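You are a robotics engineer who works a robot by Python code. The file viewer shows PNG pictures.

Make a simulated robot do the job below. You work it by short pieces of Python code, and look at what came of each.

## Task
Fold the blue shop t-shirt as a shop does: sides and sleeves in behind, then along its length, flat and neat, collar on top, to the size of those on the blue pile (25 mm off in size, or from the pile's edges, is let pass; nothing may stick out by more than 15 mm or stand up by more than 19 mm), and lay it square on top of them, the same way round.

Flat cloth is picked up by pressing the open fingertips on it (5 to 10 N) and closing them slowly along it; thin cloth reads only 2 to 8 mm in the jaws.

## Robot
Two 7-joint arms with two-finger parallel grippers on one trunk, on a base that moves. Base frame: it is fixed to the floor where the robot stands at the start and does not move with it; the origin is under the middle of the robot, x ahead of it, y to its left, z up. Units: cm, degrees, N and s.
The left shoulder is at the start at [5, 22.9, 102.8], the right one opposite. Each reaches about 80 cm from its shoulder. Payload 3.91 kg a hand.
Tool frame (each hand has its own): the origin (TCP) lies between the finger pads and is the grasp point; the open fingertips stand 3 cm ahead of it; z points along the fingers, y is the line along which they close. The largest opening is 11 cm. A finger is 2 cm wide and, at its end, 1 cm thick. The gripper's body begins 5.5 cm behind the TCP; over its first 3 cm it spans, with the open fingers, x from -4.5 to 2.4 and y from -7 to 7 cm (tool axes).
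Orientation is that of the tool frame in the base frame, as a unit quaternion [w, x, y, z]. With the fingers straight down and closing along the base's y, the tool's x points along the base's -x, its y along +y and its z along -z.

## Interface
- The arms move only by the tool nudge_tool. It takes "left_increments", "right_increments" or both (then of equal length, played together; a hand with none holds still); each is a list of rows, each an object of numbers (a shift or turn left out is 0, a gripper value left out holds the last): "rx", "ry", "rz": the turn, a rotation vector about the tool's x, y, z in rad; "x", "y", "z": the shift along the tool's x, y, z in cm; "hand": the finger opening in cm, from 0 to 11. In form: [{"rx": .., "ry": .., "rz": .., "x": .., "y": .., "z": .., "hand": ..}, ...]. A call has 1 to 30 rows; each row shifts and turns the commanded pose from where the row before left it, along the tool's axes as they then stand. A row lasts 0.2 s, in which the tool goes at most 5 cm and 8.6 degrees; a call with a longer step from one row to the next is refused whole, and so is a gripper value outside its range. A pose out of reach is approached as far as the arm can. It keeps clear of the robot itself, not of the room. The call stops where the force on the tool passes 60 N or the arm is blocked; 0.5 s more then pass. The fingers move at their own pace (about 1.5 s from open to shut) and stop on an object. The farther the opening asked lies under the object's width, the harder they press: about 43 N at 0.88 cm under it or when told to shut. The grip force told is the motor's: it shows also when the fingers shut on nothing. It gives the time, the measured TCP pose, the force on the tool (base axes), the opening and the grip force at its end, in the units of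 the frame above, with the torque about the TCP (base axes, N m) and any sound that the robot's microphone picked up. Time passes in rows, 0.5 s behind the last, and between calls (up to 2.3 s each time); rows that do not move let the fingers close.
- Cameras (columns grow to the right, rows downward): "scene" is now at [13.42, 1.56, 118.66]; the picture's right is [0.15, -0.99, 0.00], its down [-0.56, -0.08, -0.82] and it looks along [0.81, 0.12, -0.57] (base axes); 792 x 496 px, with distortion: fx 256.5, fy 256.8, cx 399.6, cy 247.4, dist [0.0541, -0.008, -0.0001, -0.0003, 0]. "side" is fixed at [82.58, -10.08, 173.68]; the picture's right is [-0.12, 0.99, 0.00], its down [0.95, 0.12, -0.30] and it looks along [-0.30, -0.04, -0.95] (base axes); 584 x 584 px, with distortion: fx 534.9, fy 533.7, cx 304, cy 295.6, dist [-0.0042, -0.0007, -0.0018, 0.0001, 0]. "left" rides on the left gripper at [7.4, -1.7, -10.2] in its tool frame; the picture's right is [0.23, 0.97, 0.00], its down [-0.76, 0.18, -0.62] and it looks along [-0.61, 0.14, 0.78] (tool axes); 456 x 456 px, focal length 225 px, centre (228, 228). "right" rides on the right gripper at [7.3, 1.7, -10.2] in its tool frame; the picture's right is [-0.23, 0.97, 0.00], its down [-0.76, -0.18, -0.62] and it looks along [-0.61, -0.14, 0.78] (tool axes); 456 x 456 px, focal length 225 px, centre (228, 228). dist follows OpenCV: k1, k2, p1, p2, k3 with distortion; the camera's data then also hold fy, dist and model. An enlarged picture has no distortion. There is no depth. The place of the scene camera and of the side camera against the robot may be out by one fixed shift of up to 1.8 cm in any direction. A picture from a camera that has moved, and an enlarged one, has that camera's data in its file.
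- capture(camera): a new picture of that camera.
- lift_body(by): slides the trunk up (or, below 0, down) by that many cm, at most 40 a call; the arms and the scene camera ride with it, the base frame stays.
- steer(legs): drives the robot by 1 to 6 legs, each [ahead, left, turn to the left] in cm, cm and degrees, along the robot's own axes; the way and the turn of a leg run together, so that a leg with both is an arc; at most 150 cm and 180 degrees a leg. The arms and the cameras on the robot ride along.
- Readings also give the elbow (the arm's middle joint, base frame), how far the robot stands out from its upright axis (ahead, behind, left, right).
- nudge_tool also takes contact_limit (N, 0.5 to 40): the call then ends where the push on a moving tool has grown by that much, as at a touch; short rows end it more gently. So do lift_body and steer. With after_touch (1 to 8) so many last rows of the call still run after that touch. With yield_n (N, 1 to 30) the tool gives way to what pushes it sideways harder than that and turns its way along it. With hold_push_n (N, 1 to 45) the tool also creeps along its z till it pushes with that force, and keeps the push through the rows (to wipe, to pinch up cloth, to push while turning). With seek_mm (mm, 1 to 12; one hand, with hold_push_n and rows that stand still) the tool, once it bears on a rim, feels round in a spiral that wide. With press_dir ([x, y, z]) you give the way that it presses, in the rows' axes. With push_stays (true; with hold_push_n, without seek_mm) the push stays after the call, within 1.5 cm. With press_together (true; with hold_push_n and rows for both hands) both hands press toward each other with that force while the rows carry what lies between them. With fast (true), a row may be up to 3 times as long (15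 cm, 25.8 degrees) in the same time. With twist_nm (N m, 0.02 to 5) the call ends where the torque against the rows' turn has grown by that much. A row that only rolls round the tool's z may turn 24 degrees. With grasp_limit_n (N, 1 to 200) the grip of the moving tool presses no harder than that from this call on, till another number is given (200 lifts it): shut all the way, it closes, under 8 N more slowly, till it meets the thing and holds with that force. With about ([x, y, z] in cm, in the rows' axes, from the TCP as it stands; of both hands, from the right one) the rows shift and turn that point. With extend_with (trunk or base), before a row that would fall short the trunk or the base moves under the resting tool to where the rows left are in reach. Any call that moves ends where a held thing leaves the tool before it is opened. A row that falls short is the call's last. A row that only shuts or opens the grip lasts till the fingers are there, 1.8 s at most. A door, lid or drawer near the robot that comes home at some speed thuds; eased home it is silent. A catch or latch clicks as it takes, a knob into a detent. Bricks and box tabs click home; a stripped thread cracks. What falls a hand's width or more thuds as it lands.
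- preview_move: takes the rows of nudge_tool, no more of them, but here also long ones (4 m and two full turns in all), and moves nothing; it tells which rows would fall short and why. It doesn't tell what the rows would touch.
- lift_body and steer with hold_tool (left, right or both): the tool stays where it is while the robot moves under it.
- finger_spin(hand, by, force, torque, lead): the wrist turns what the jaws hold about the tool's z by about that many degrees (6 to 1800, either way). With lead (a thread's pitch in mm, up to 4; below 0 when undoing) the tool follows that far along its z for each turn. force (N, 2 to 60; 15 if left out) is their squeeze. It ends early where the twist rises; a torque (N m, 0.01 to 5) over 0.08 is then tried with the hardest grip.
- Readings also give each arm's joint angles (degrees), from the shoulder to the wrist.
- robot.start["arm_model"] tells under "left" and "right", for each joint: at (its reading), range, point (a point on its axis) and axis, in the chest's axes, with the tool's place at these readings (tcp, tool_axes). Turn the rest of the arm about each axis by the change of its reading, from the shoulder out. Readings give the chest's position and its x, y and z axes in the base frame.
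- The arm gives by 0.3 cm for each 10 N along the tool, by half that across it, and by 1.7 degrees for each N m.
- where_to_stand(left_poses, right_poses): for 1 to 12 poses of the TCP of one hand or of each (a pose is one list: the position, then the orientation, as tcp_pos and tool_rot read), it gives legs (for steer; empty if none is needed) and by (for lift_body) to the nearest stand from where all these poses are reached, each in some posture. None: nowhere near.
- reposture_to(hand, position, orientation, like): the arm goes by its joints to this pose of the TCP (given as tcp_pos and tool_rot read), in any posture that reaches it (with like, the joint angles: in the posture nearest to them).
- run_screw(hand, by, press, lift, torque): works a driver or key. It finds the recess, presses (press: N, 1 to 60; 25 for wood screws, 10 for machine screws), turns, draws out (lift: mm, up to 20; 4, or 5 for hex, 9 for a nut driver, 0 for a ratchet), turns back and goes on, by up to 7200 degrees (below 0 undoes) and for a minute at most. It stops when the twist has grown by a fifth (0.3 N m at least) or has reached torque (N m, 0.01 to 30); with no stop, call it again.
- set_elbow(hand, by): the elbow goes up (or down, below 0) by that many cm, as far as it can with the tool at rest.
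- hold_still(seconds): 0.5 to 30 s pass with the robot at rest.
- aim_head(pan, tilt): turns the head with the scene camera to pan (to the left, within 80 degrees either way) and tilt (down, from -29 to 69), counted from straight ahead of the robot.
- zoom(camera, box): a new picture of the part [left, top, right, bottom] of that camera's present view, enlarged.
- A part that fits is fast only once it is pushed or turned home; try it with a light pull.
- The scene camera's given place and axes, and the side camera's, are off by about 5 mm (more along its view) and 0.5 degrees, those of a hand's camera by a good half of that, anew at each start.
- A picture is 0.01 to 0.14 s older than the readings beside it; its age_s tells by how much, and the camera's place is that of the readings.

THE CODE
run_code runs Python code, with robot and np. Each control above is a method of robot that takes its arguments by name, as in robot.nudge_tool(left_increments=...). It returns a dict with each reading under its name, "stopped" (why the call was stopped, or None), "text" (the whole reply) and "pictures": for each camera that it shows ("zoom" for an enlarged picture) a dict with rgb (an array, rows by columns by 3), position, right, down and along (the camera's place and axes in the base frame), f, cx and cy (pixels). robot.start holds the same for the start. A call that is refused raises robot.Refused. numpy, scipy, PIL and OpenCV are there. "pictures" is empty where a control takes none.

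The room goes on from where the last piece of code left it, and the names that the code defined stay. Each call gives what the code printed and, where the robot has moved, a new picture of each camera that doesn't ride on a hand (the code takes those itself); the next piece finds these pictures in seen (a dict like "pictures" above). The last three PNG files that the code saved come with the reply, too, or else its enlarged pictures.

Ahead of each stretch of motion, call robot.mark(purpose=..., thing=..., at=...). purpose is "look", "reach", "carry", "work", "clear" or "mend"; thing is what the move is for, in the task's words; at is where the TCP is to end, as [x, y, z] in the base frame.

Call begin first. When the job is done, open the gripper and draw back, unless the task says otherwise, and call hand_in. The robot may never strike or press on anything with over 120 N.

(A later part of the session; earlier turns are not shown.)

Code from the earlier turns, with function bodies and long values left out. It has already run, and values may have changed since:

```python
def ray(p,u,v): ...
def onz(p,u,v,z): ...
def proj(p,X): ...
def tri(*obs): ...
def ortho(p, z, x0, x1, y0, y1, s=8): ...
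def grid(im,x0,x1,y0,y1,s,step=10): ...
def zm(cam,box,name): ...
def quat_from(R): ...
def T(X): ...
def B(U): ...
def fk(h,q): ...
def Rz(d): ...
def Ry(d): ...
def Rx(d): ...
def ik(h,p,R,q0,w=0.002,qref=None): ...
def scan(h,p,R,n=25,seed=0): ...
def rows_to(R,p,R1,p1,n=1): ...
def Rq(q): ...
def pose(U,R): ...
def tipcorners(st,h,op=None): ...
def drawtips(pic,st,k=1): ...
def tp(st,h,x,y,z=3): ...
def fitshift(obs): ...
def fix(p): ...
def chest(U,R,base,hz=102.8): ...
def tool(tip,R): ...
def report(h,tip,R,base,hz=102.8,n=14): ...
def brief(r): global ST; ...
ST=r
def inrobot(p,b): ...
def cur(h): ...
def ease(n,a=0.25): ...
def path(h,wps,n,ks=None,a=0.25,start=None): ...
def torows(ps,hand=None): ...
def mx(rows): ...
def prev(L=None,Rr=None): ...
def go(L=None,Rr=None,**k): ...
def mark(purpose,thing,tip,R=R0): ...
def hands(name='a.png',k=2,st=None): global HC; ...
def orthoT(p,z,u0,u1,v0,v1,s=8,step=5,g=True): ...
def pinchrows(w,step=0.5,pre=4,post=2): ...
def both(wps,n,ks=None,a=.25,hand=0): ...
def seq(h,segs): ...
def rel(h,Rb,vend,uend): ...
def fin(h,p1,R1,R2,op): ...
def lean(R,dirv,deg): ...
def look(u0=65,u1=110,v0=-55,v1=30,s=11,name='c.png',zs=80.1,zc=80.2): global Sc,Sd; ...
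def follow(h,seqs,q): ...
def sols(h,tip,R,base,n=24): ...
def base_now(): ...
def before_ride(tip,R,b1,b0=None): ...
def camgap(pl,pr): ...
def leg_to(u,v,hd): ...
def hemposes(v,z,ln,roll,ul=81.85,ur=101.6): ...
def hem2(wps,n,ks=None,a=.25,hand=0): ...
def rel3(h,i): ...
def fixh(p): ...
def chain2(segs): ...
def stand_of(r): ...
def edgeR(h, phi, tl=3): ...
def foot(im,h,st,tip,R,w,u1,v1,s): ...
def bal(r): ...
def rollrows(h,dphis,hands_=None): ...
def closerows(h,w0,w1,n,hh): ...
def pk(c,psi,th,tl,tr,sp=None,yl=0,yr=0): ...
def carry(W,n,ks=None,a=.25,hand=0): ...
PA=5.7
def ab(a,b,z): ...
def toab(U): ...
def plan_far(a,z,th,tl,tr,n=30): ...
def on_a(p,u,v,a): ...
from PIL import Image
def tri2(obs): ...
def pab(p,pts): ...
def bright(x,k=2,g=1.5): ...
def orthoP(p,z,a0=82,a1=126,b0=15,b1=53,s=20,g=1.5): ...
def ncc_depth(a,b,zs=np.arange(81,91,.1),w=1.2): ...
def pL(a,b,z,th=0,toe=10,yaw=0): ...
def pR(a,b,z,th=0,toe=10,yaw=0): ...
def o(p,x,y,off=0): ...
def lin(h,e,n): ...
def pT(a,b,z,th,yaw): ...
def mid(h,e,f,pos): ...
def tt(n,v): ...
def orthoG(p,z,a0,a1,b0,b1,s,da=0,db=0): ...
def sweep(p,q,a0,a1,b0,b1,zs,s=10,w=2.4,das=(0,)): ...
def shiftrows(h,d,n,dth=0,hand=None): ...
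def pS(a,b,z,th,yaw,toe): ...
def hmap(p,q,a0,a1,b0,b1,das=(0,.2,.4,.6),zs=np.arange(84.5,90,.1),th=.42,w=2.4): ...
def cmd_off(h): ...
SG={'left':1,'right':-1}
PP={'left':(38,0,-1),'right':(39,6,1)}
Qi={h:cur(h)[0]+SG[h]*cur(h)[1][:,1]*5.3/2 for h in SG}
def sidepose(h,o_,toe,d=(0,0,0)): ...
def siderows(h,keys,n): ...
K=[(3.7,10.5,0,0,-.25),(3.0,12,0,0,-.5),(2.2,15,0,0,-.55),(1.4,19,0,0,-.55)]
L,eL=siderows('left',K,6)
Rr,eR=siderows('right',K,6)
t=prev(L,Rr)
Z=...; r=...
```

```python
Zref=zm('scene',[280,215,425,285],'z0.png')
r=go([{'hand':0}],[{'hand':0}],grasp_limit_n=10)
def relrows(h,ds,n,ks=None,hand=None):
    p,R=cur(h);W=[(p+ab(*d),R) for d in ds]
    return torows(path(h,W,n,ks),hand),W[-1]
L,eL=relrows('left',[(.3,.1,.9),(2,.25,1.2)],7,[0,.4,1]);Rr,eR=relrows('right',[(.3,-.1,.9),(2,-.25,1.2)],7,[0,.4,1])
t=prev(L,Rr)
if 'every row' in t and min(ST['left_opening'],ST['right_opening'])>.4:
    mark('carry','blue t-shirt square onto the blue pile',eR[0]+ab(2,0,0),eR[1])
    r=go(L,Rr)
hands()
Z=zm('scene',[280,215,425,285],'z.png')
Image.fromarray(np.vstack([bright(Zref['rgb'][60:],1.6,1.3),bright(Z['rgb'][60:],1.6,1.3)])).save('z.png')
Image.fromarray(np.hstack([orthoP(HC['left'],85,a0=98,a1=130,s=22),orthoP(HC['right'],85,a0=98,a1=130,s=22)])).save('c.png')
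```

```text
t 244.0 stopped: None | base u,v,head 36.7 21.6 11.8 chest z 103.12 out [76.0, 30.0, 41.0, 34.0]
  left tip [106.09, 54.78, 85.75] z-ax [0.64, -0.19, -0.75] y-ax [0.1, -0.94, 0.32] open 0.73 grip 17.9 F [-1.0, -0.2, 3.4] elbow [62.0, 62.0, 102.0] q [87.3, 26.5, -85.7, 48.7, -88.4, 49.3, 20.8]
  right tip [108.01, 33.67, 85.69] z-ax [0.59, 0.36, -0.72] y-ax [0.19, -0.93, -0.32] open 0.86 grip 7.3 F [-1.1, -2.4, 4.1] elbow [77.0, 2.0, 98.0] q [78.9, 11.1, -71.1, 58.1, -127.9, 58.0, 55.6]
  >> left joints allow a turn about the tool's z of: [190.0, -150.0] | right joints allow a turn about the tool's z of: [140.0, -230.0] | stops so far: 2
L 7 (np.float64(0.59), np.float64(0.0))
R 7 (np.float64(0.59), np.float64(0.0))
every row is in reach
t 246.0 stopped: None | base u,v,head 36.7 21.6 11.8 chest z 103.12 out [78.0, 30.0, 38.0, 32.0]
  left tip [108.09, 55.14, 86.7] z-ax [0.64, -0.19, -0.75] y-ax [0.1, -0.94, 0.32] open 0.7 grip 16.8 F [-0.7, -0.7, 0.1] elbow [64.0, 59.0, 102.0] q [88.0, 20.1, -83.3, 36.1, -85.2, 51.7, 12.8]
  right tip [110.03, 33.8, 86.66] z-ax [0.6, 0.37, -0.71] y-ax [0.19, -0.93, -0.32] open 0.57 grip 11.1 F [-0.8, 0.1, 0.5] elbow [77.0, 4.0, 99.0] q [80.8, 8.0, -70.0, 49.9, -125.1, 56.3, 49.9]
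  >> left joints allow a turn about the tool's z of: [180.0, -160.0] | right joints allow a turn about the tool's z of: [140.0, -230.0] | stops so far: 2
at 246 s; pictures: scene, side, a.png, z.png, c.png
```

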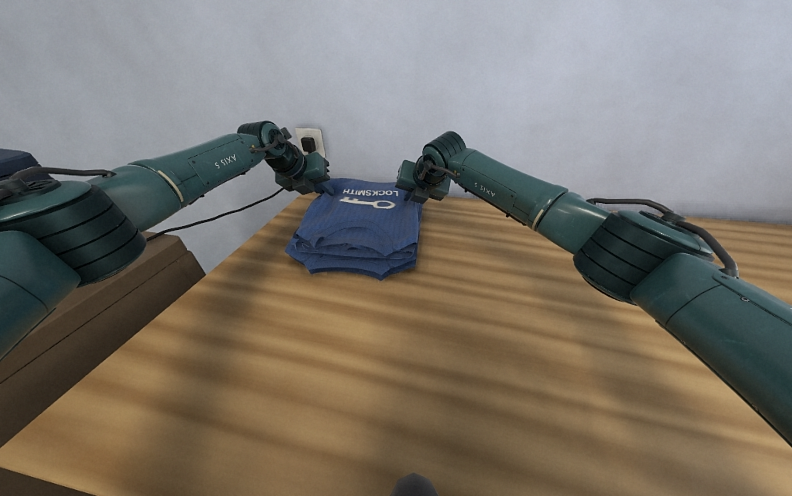

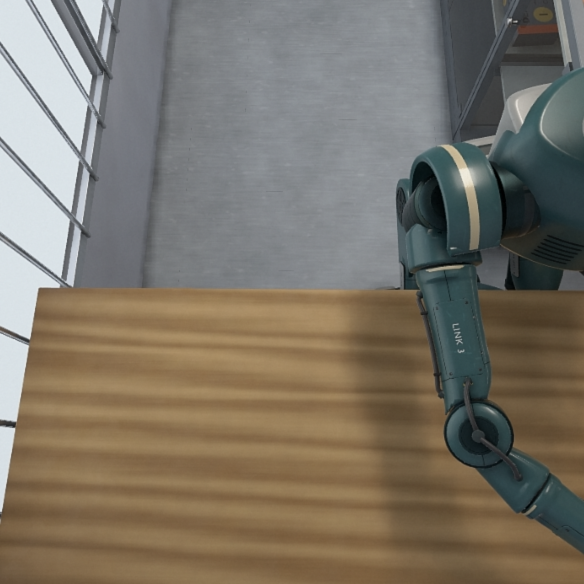

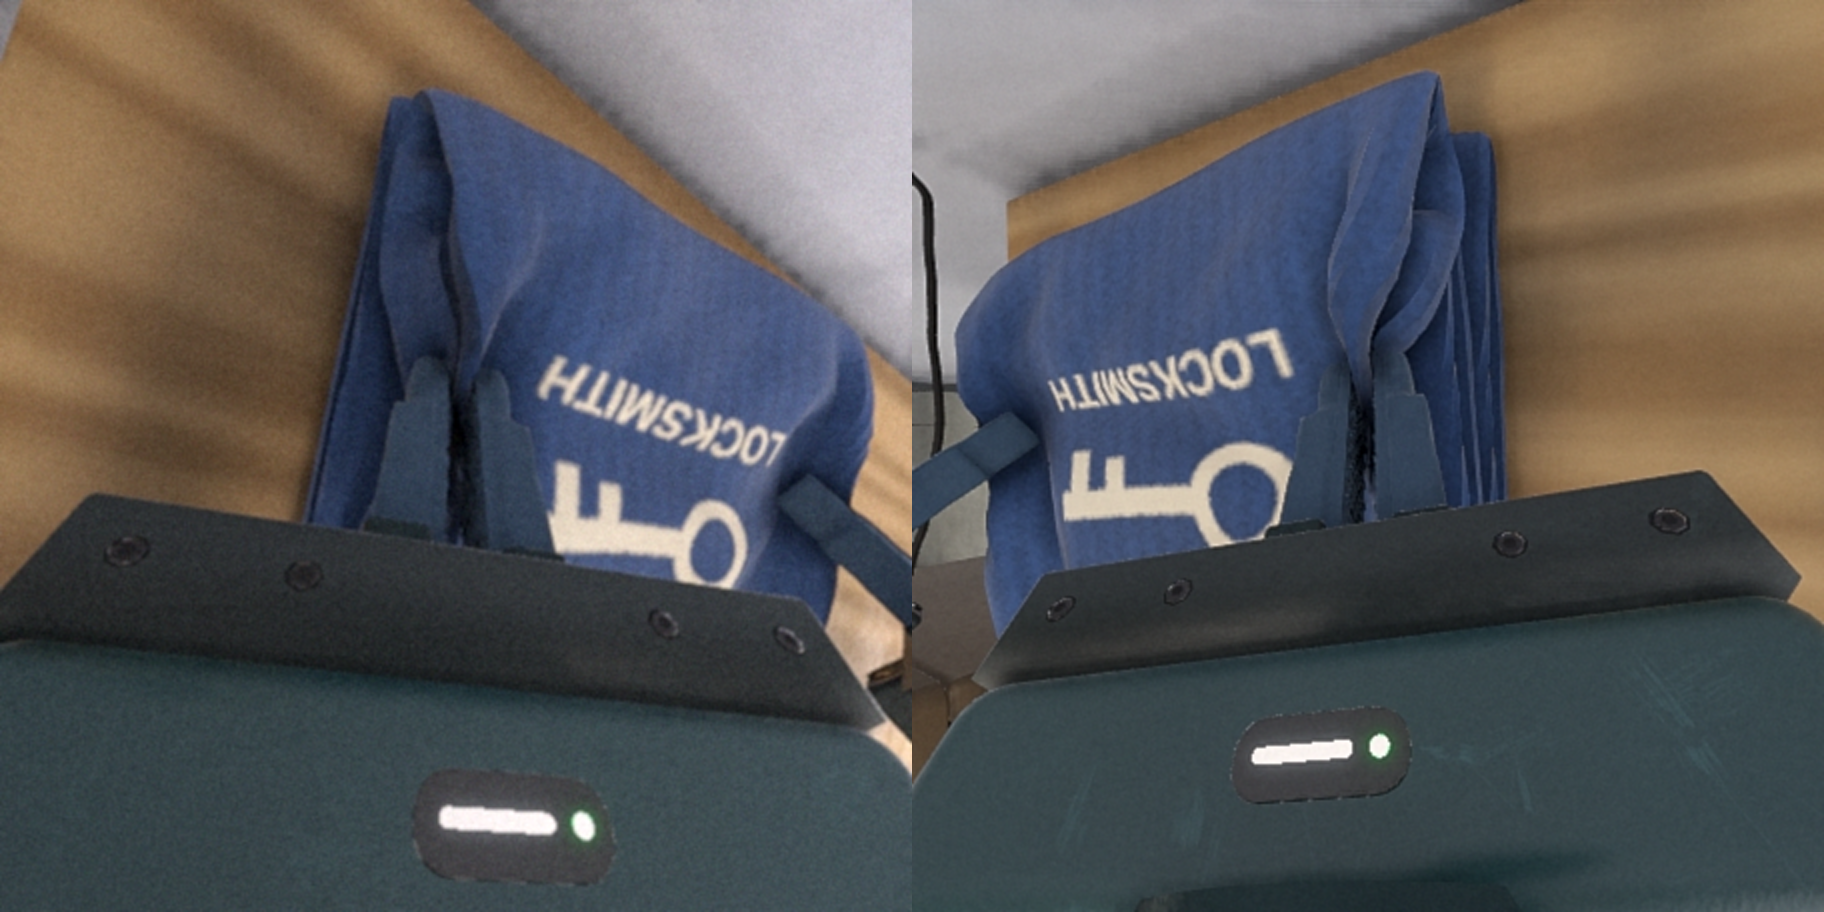

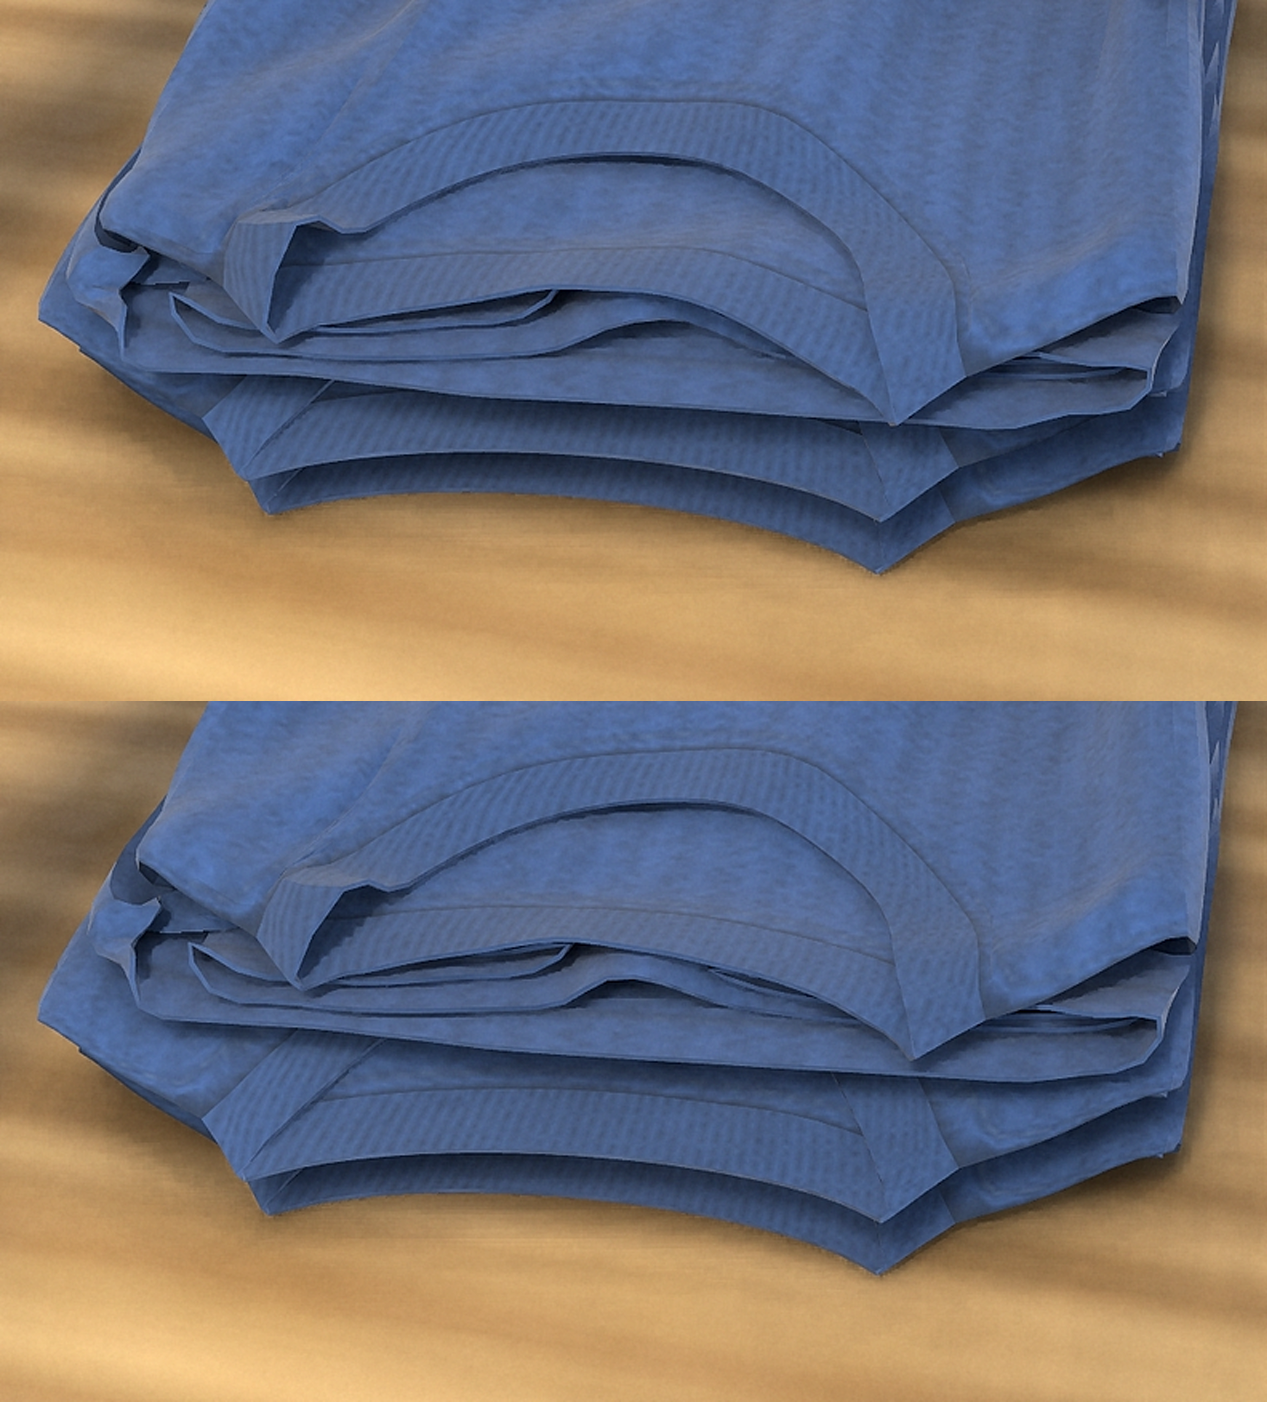

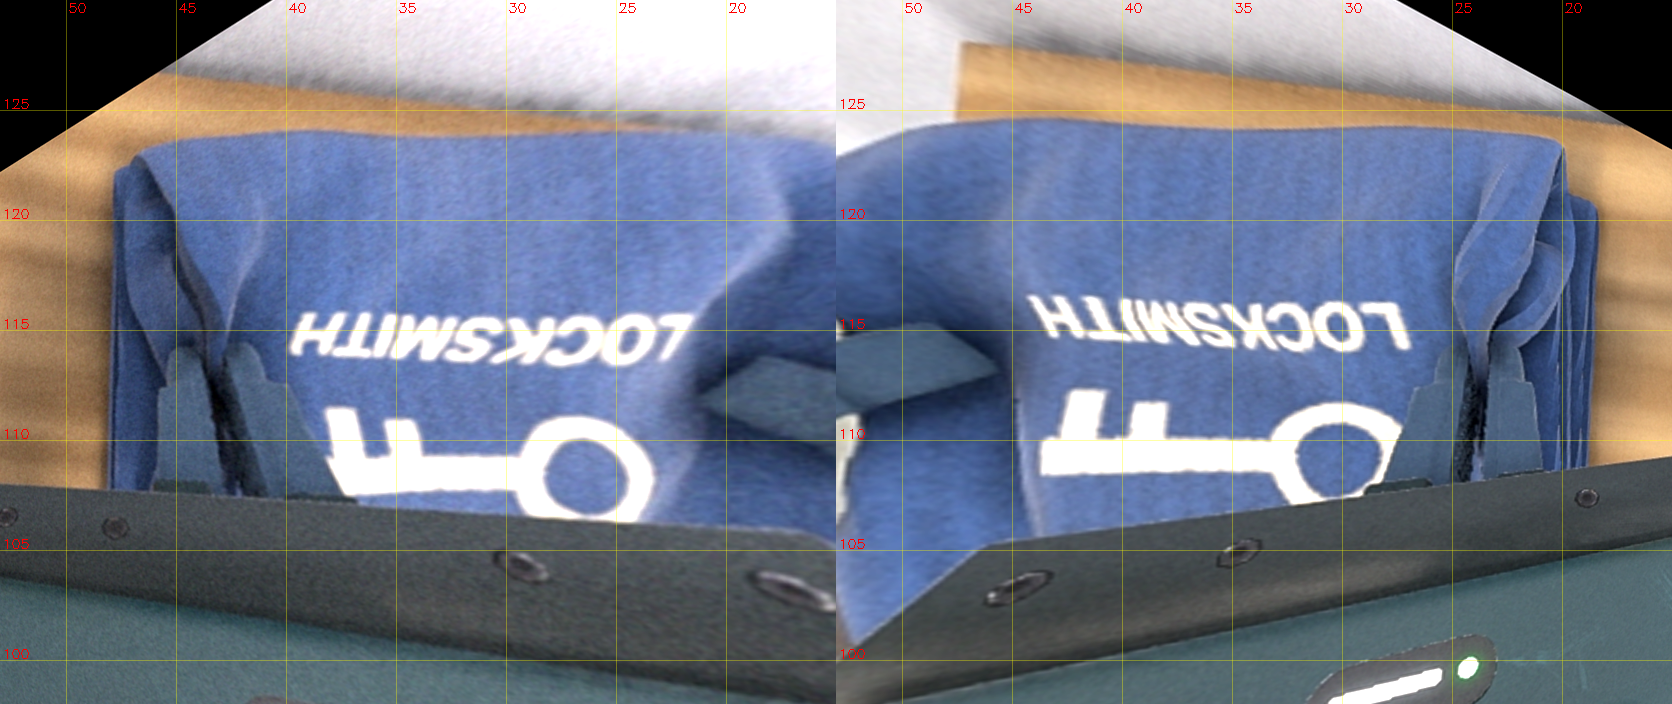

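```python
def tilt(h,d,dth):
    p,R=cur(h);return (p+ab(*d),Rz(PA)@Ry(-dth)@Rz(-PA)@R)
eL=tilt('left',(2.3,.1,.9),16);eR=tilt('right',(2.3,-.1,.9),16)
L=torows(path('left',[eL],8));Rr=torows(path('right',[eR],8))
t=prev(L,Rr)
if 'every row' in t:
    r=go(L,Rr)
hands()
Z=zm('scene',[260,150,460,300],'z.png');Image.fromarray(bright(Z['rgb'],2,1.3)).save('z.png')
Image.fromarray(np.hstack([orthoP(HC['left'],85,a0=98,a1=130,s=22),orthoP(HC['right'],85,a0=98,a1=130,s=22)])).save('c.png')
print(toab(T(HC['left']['position'])),toab(T(HC['right']['position'])))
```

```text
L 8 (np.float64(0.3), np.float64(2.7))
R 8 (np.float64(0.31), np.float64(2.7))
every row is in reach
t 249.1 stopped: None | base u,v,head 36.7 21.6 11.8 chest z 103.12 out [80.0, 30.0, 41.0, 34.0]
  left tip [110.32, 55.5, 87.61] z-ax [0.82, -0.17, -0.55] y-ax [0.01, -0.95, 0.31] open 0.7 grip 16.5 F [-0.5, -0.3, -0.1] elbow [62.0, 62.0, 100.0] q [84.2, 25.6, -83.8, 46.6, -91.9, 32.7, 16.4]
  right tip [112.26, 33.89, 87.63] z-ax [0.76, 0.39, -0.52] y-ax [0.27, -0.92, -0.28] open 0.57 grip 10.9 F [-0.7, 0.2, -0.3] elbow [77.0, 2.0, 97.0] q [77.6, 11.2, -73.3, 56.3, -142.3, 44.4, 60.4]
  >> left joints allow a turn about the tool's z of: [180.0, -150.0] | right joints allow a turn about the tool's z of: [130.0, -270.0] | stops so far: 2
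[109.43  50.87 100.08] [109.1   15.91  99.82]
at 249 s; pictures: scene, side, a.png, z.png, c.png
```

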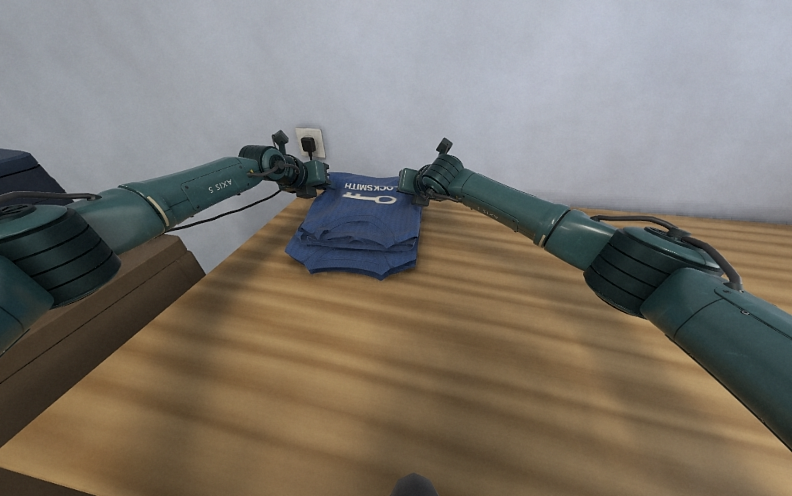

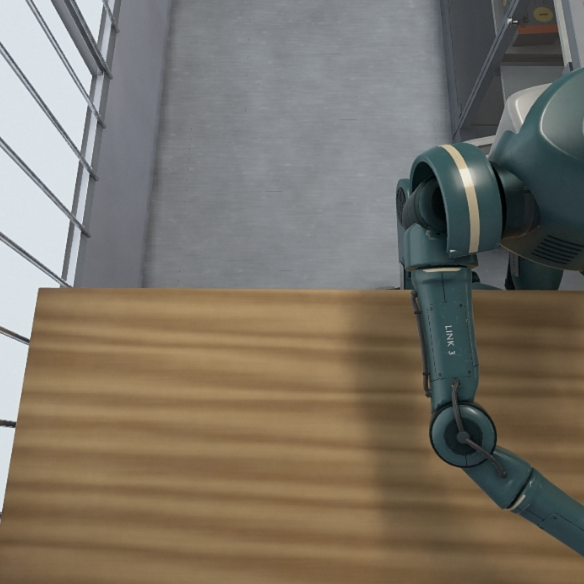

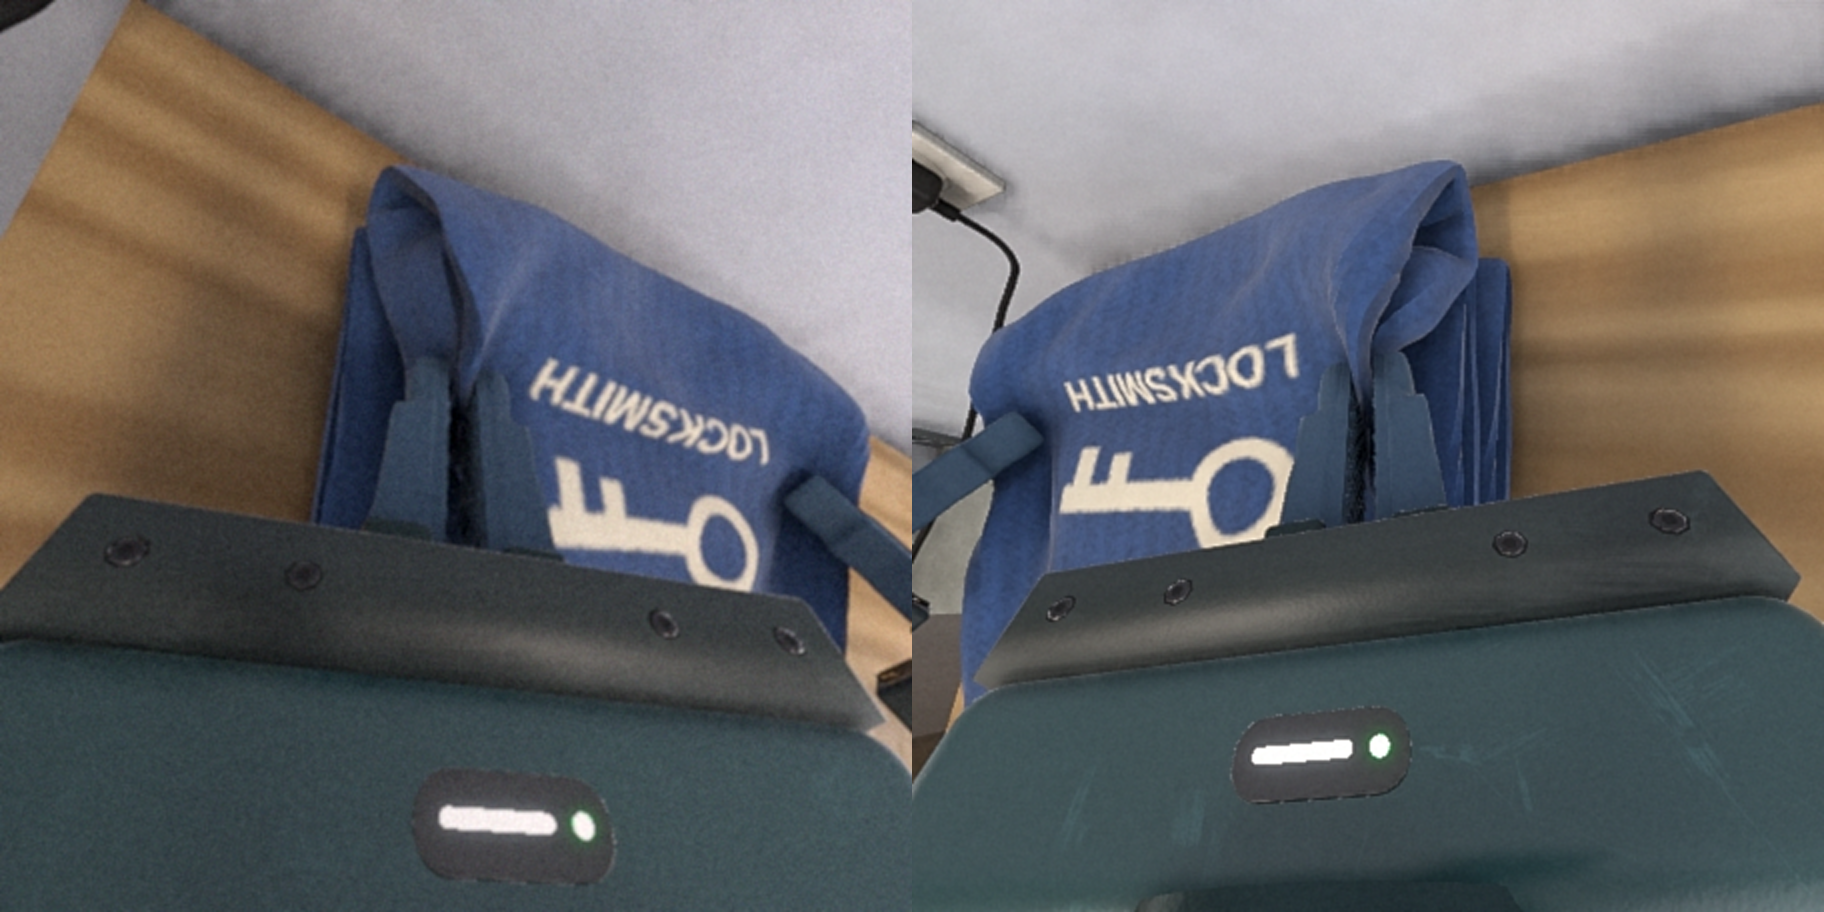

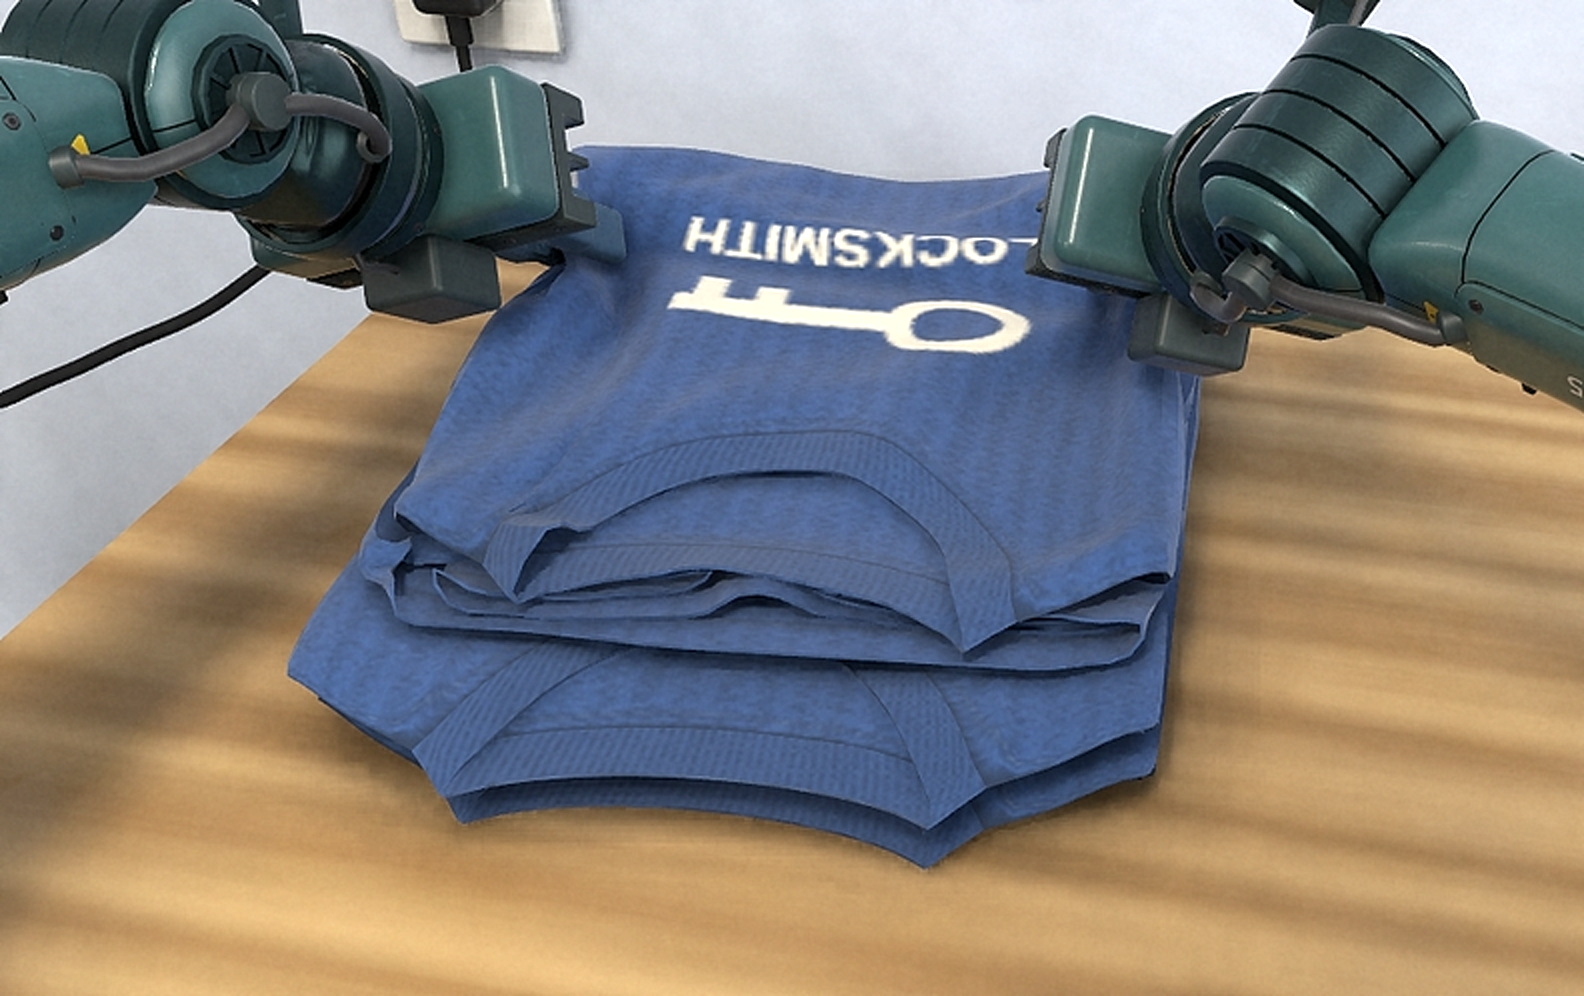

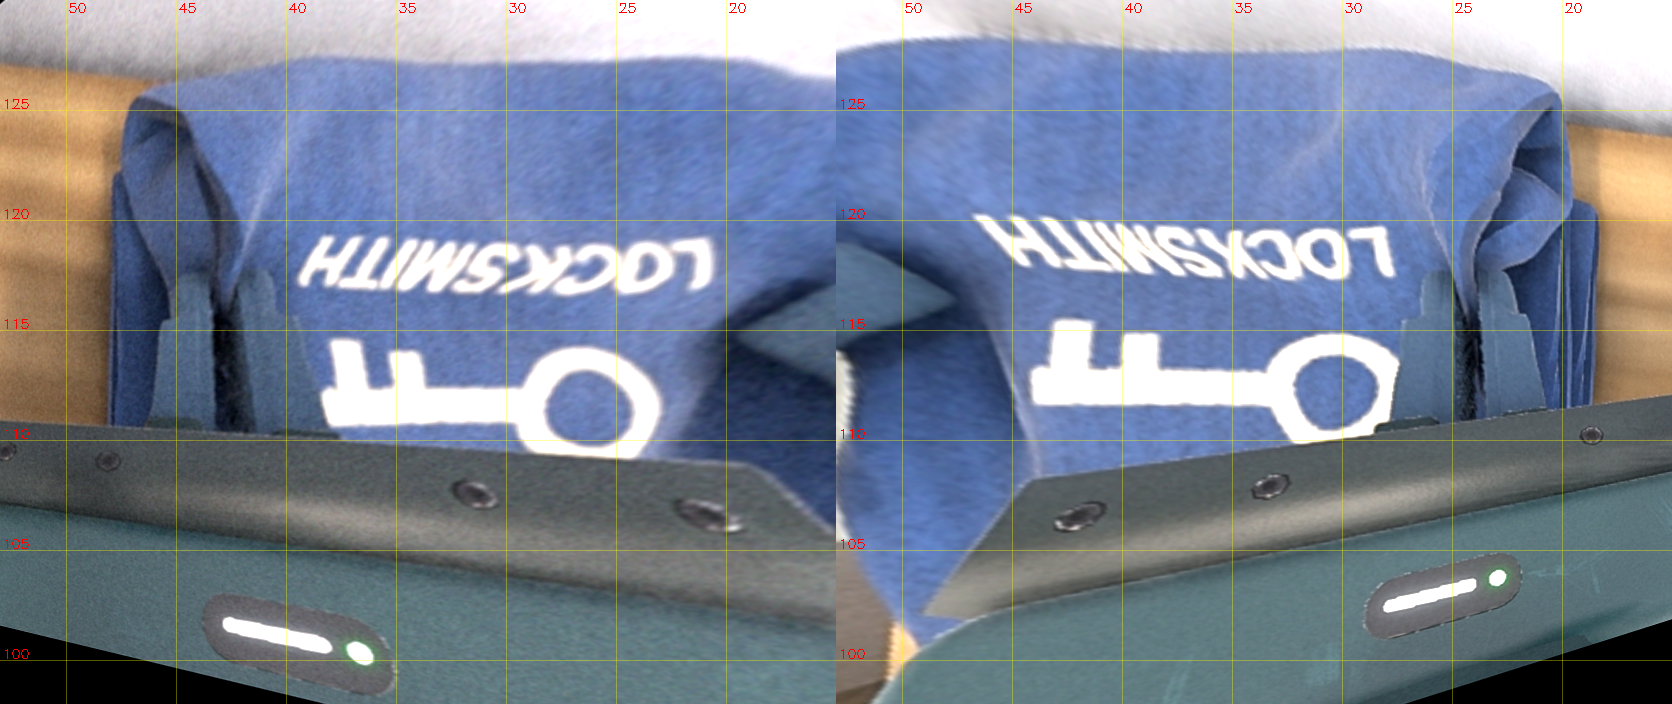

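```python
Zf=fixh(Z)
for nm,(x,y,z) in dict(hemM=(800,657,84.3),hemL=(420,625,84.3),hemR=(1090,668,84.3),tipR=(965,652,85.5),tipL=(518,600,85.5),shR=(1168,573,86.3),shL=(396,512,86.3)).items(): print(nm,np.round(toab(T(onz(Zf,x/2,y/2,z))),1))
def relrel(h):
    p,R=cur(h);o0=ST[h+'_opening'];q=p+SG[h]*R[:,1]*o0/2;th,yaw,sg=PP[h]
    def P(o_,dz,dth,dtoe,db=0,da=0):
        R1=Rz(PA)@Rx(sg*dtoe)@Ry(-dth)@Rz(-PA)@R
        return (q+ab(da,-sg*db,dz)-SG[h]*R1[:,1]*o_/2,R1)
    ps=path(h,[P(o0,-1.35,-6,0,0,.1)],5);rows=torows(ps)
    oo=np.linspace(o0,5.3,8);ps2=[P(o_,-1.35+.4*k/7,-6,-11*k/7,.4*k/7,.1) for k,o_ in enumerate(oo)]
    return rows+torows(ps2,list(oo[1:])),ps2[-1]
L,eL=relrel('left');Rr,eR=relrel('right')
print(toab(eL[0]),toab(eR[0]))
t=prev(L,Rr)
if 'every row' in t:
    mark('carry','blue t-shirt square onto the blue pile',*eR)
    r=go(L,Rr)
hands()
Z=zm('scene',[260,150,460,300],'z.png');Image.fromarray(bright(Z['rgb'],2,1.3)).save('z.png')
Image.fromarray(np.hstack([orthoP(HC['left'],85,a0=98,a1=130,s=22),orthoP(HC['right'],85,a0=98,a1=130,s=22)])).save('c.png')
print(toab(T(HC['left']['position'])),toab(T(HC['right']['position'])))
```

```text
hemM [93.  31.6 84.3]
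hemL [93.3 44.3 84.3]
hemR [93.4 22.4 84.3]
tipR [92.3 26.2 85.5]
tipL [93.4 40.8 85.5]
shR [96.  20.2 86.3]
shL [96.8 46.  86.3]
[115.49  46.97  86.42] [115.52  19.84  86.45]
L 12 (np.float64(0.35), np.float64(1.6))
R 12 (np.float64(0.36), np.float64(1.6))
every row is in reach
t 252.1 stopped: None | base u,v,head 36.7 21.6 11.8 chest z 103.12 out [81.0, 30.0, 38.0, 32.0]
  left tip [110.35, 58.21, 86.44] z-ax [0.75, -0.05, -0.66] y-ax [0.04, -0.99, 0.13] open 5.28 grip 0.1 F [0.2, -0.1, 0.2] elbow [64.0, 60.0, 102.0] q [87.0, 20.9, -87.0, 37.3, -93.6, 40.4, 10.4]
  right tip [113.06, 31.23, 86.42] z-ax [0.72, 0.26, -0.64] y-ax [0.25, -0.96, -0.11] open 5.25 grip 0.2 F [-0.1, -0.5, 0.3] elbow [77.0, 4.0, 99.0] q [81.4, 8.5, -75.5, 48.8, -134.6, 52.3, 48.2]
  >> left joints allow a turn about the tool's z of: [180.0, -160.0] | right joints allow a turn about the tool's z of: [140.0, -230.0] | stops so far: 2
[110.97  50.96 100.43] [110.9   15.81 100.24]
at 252 s; pictures: scene, side, a.png, z.png, c.png
```

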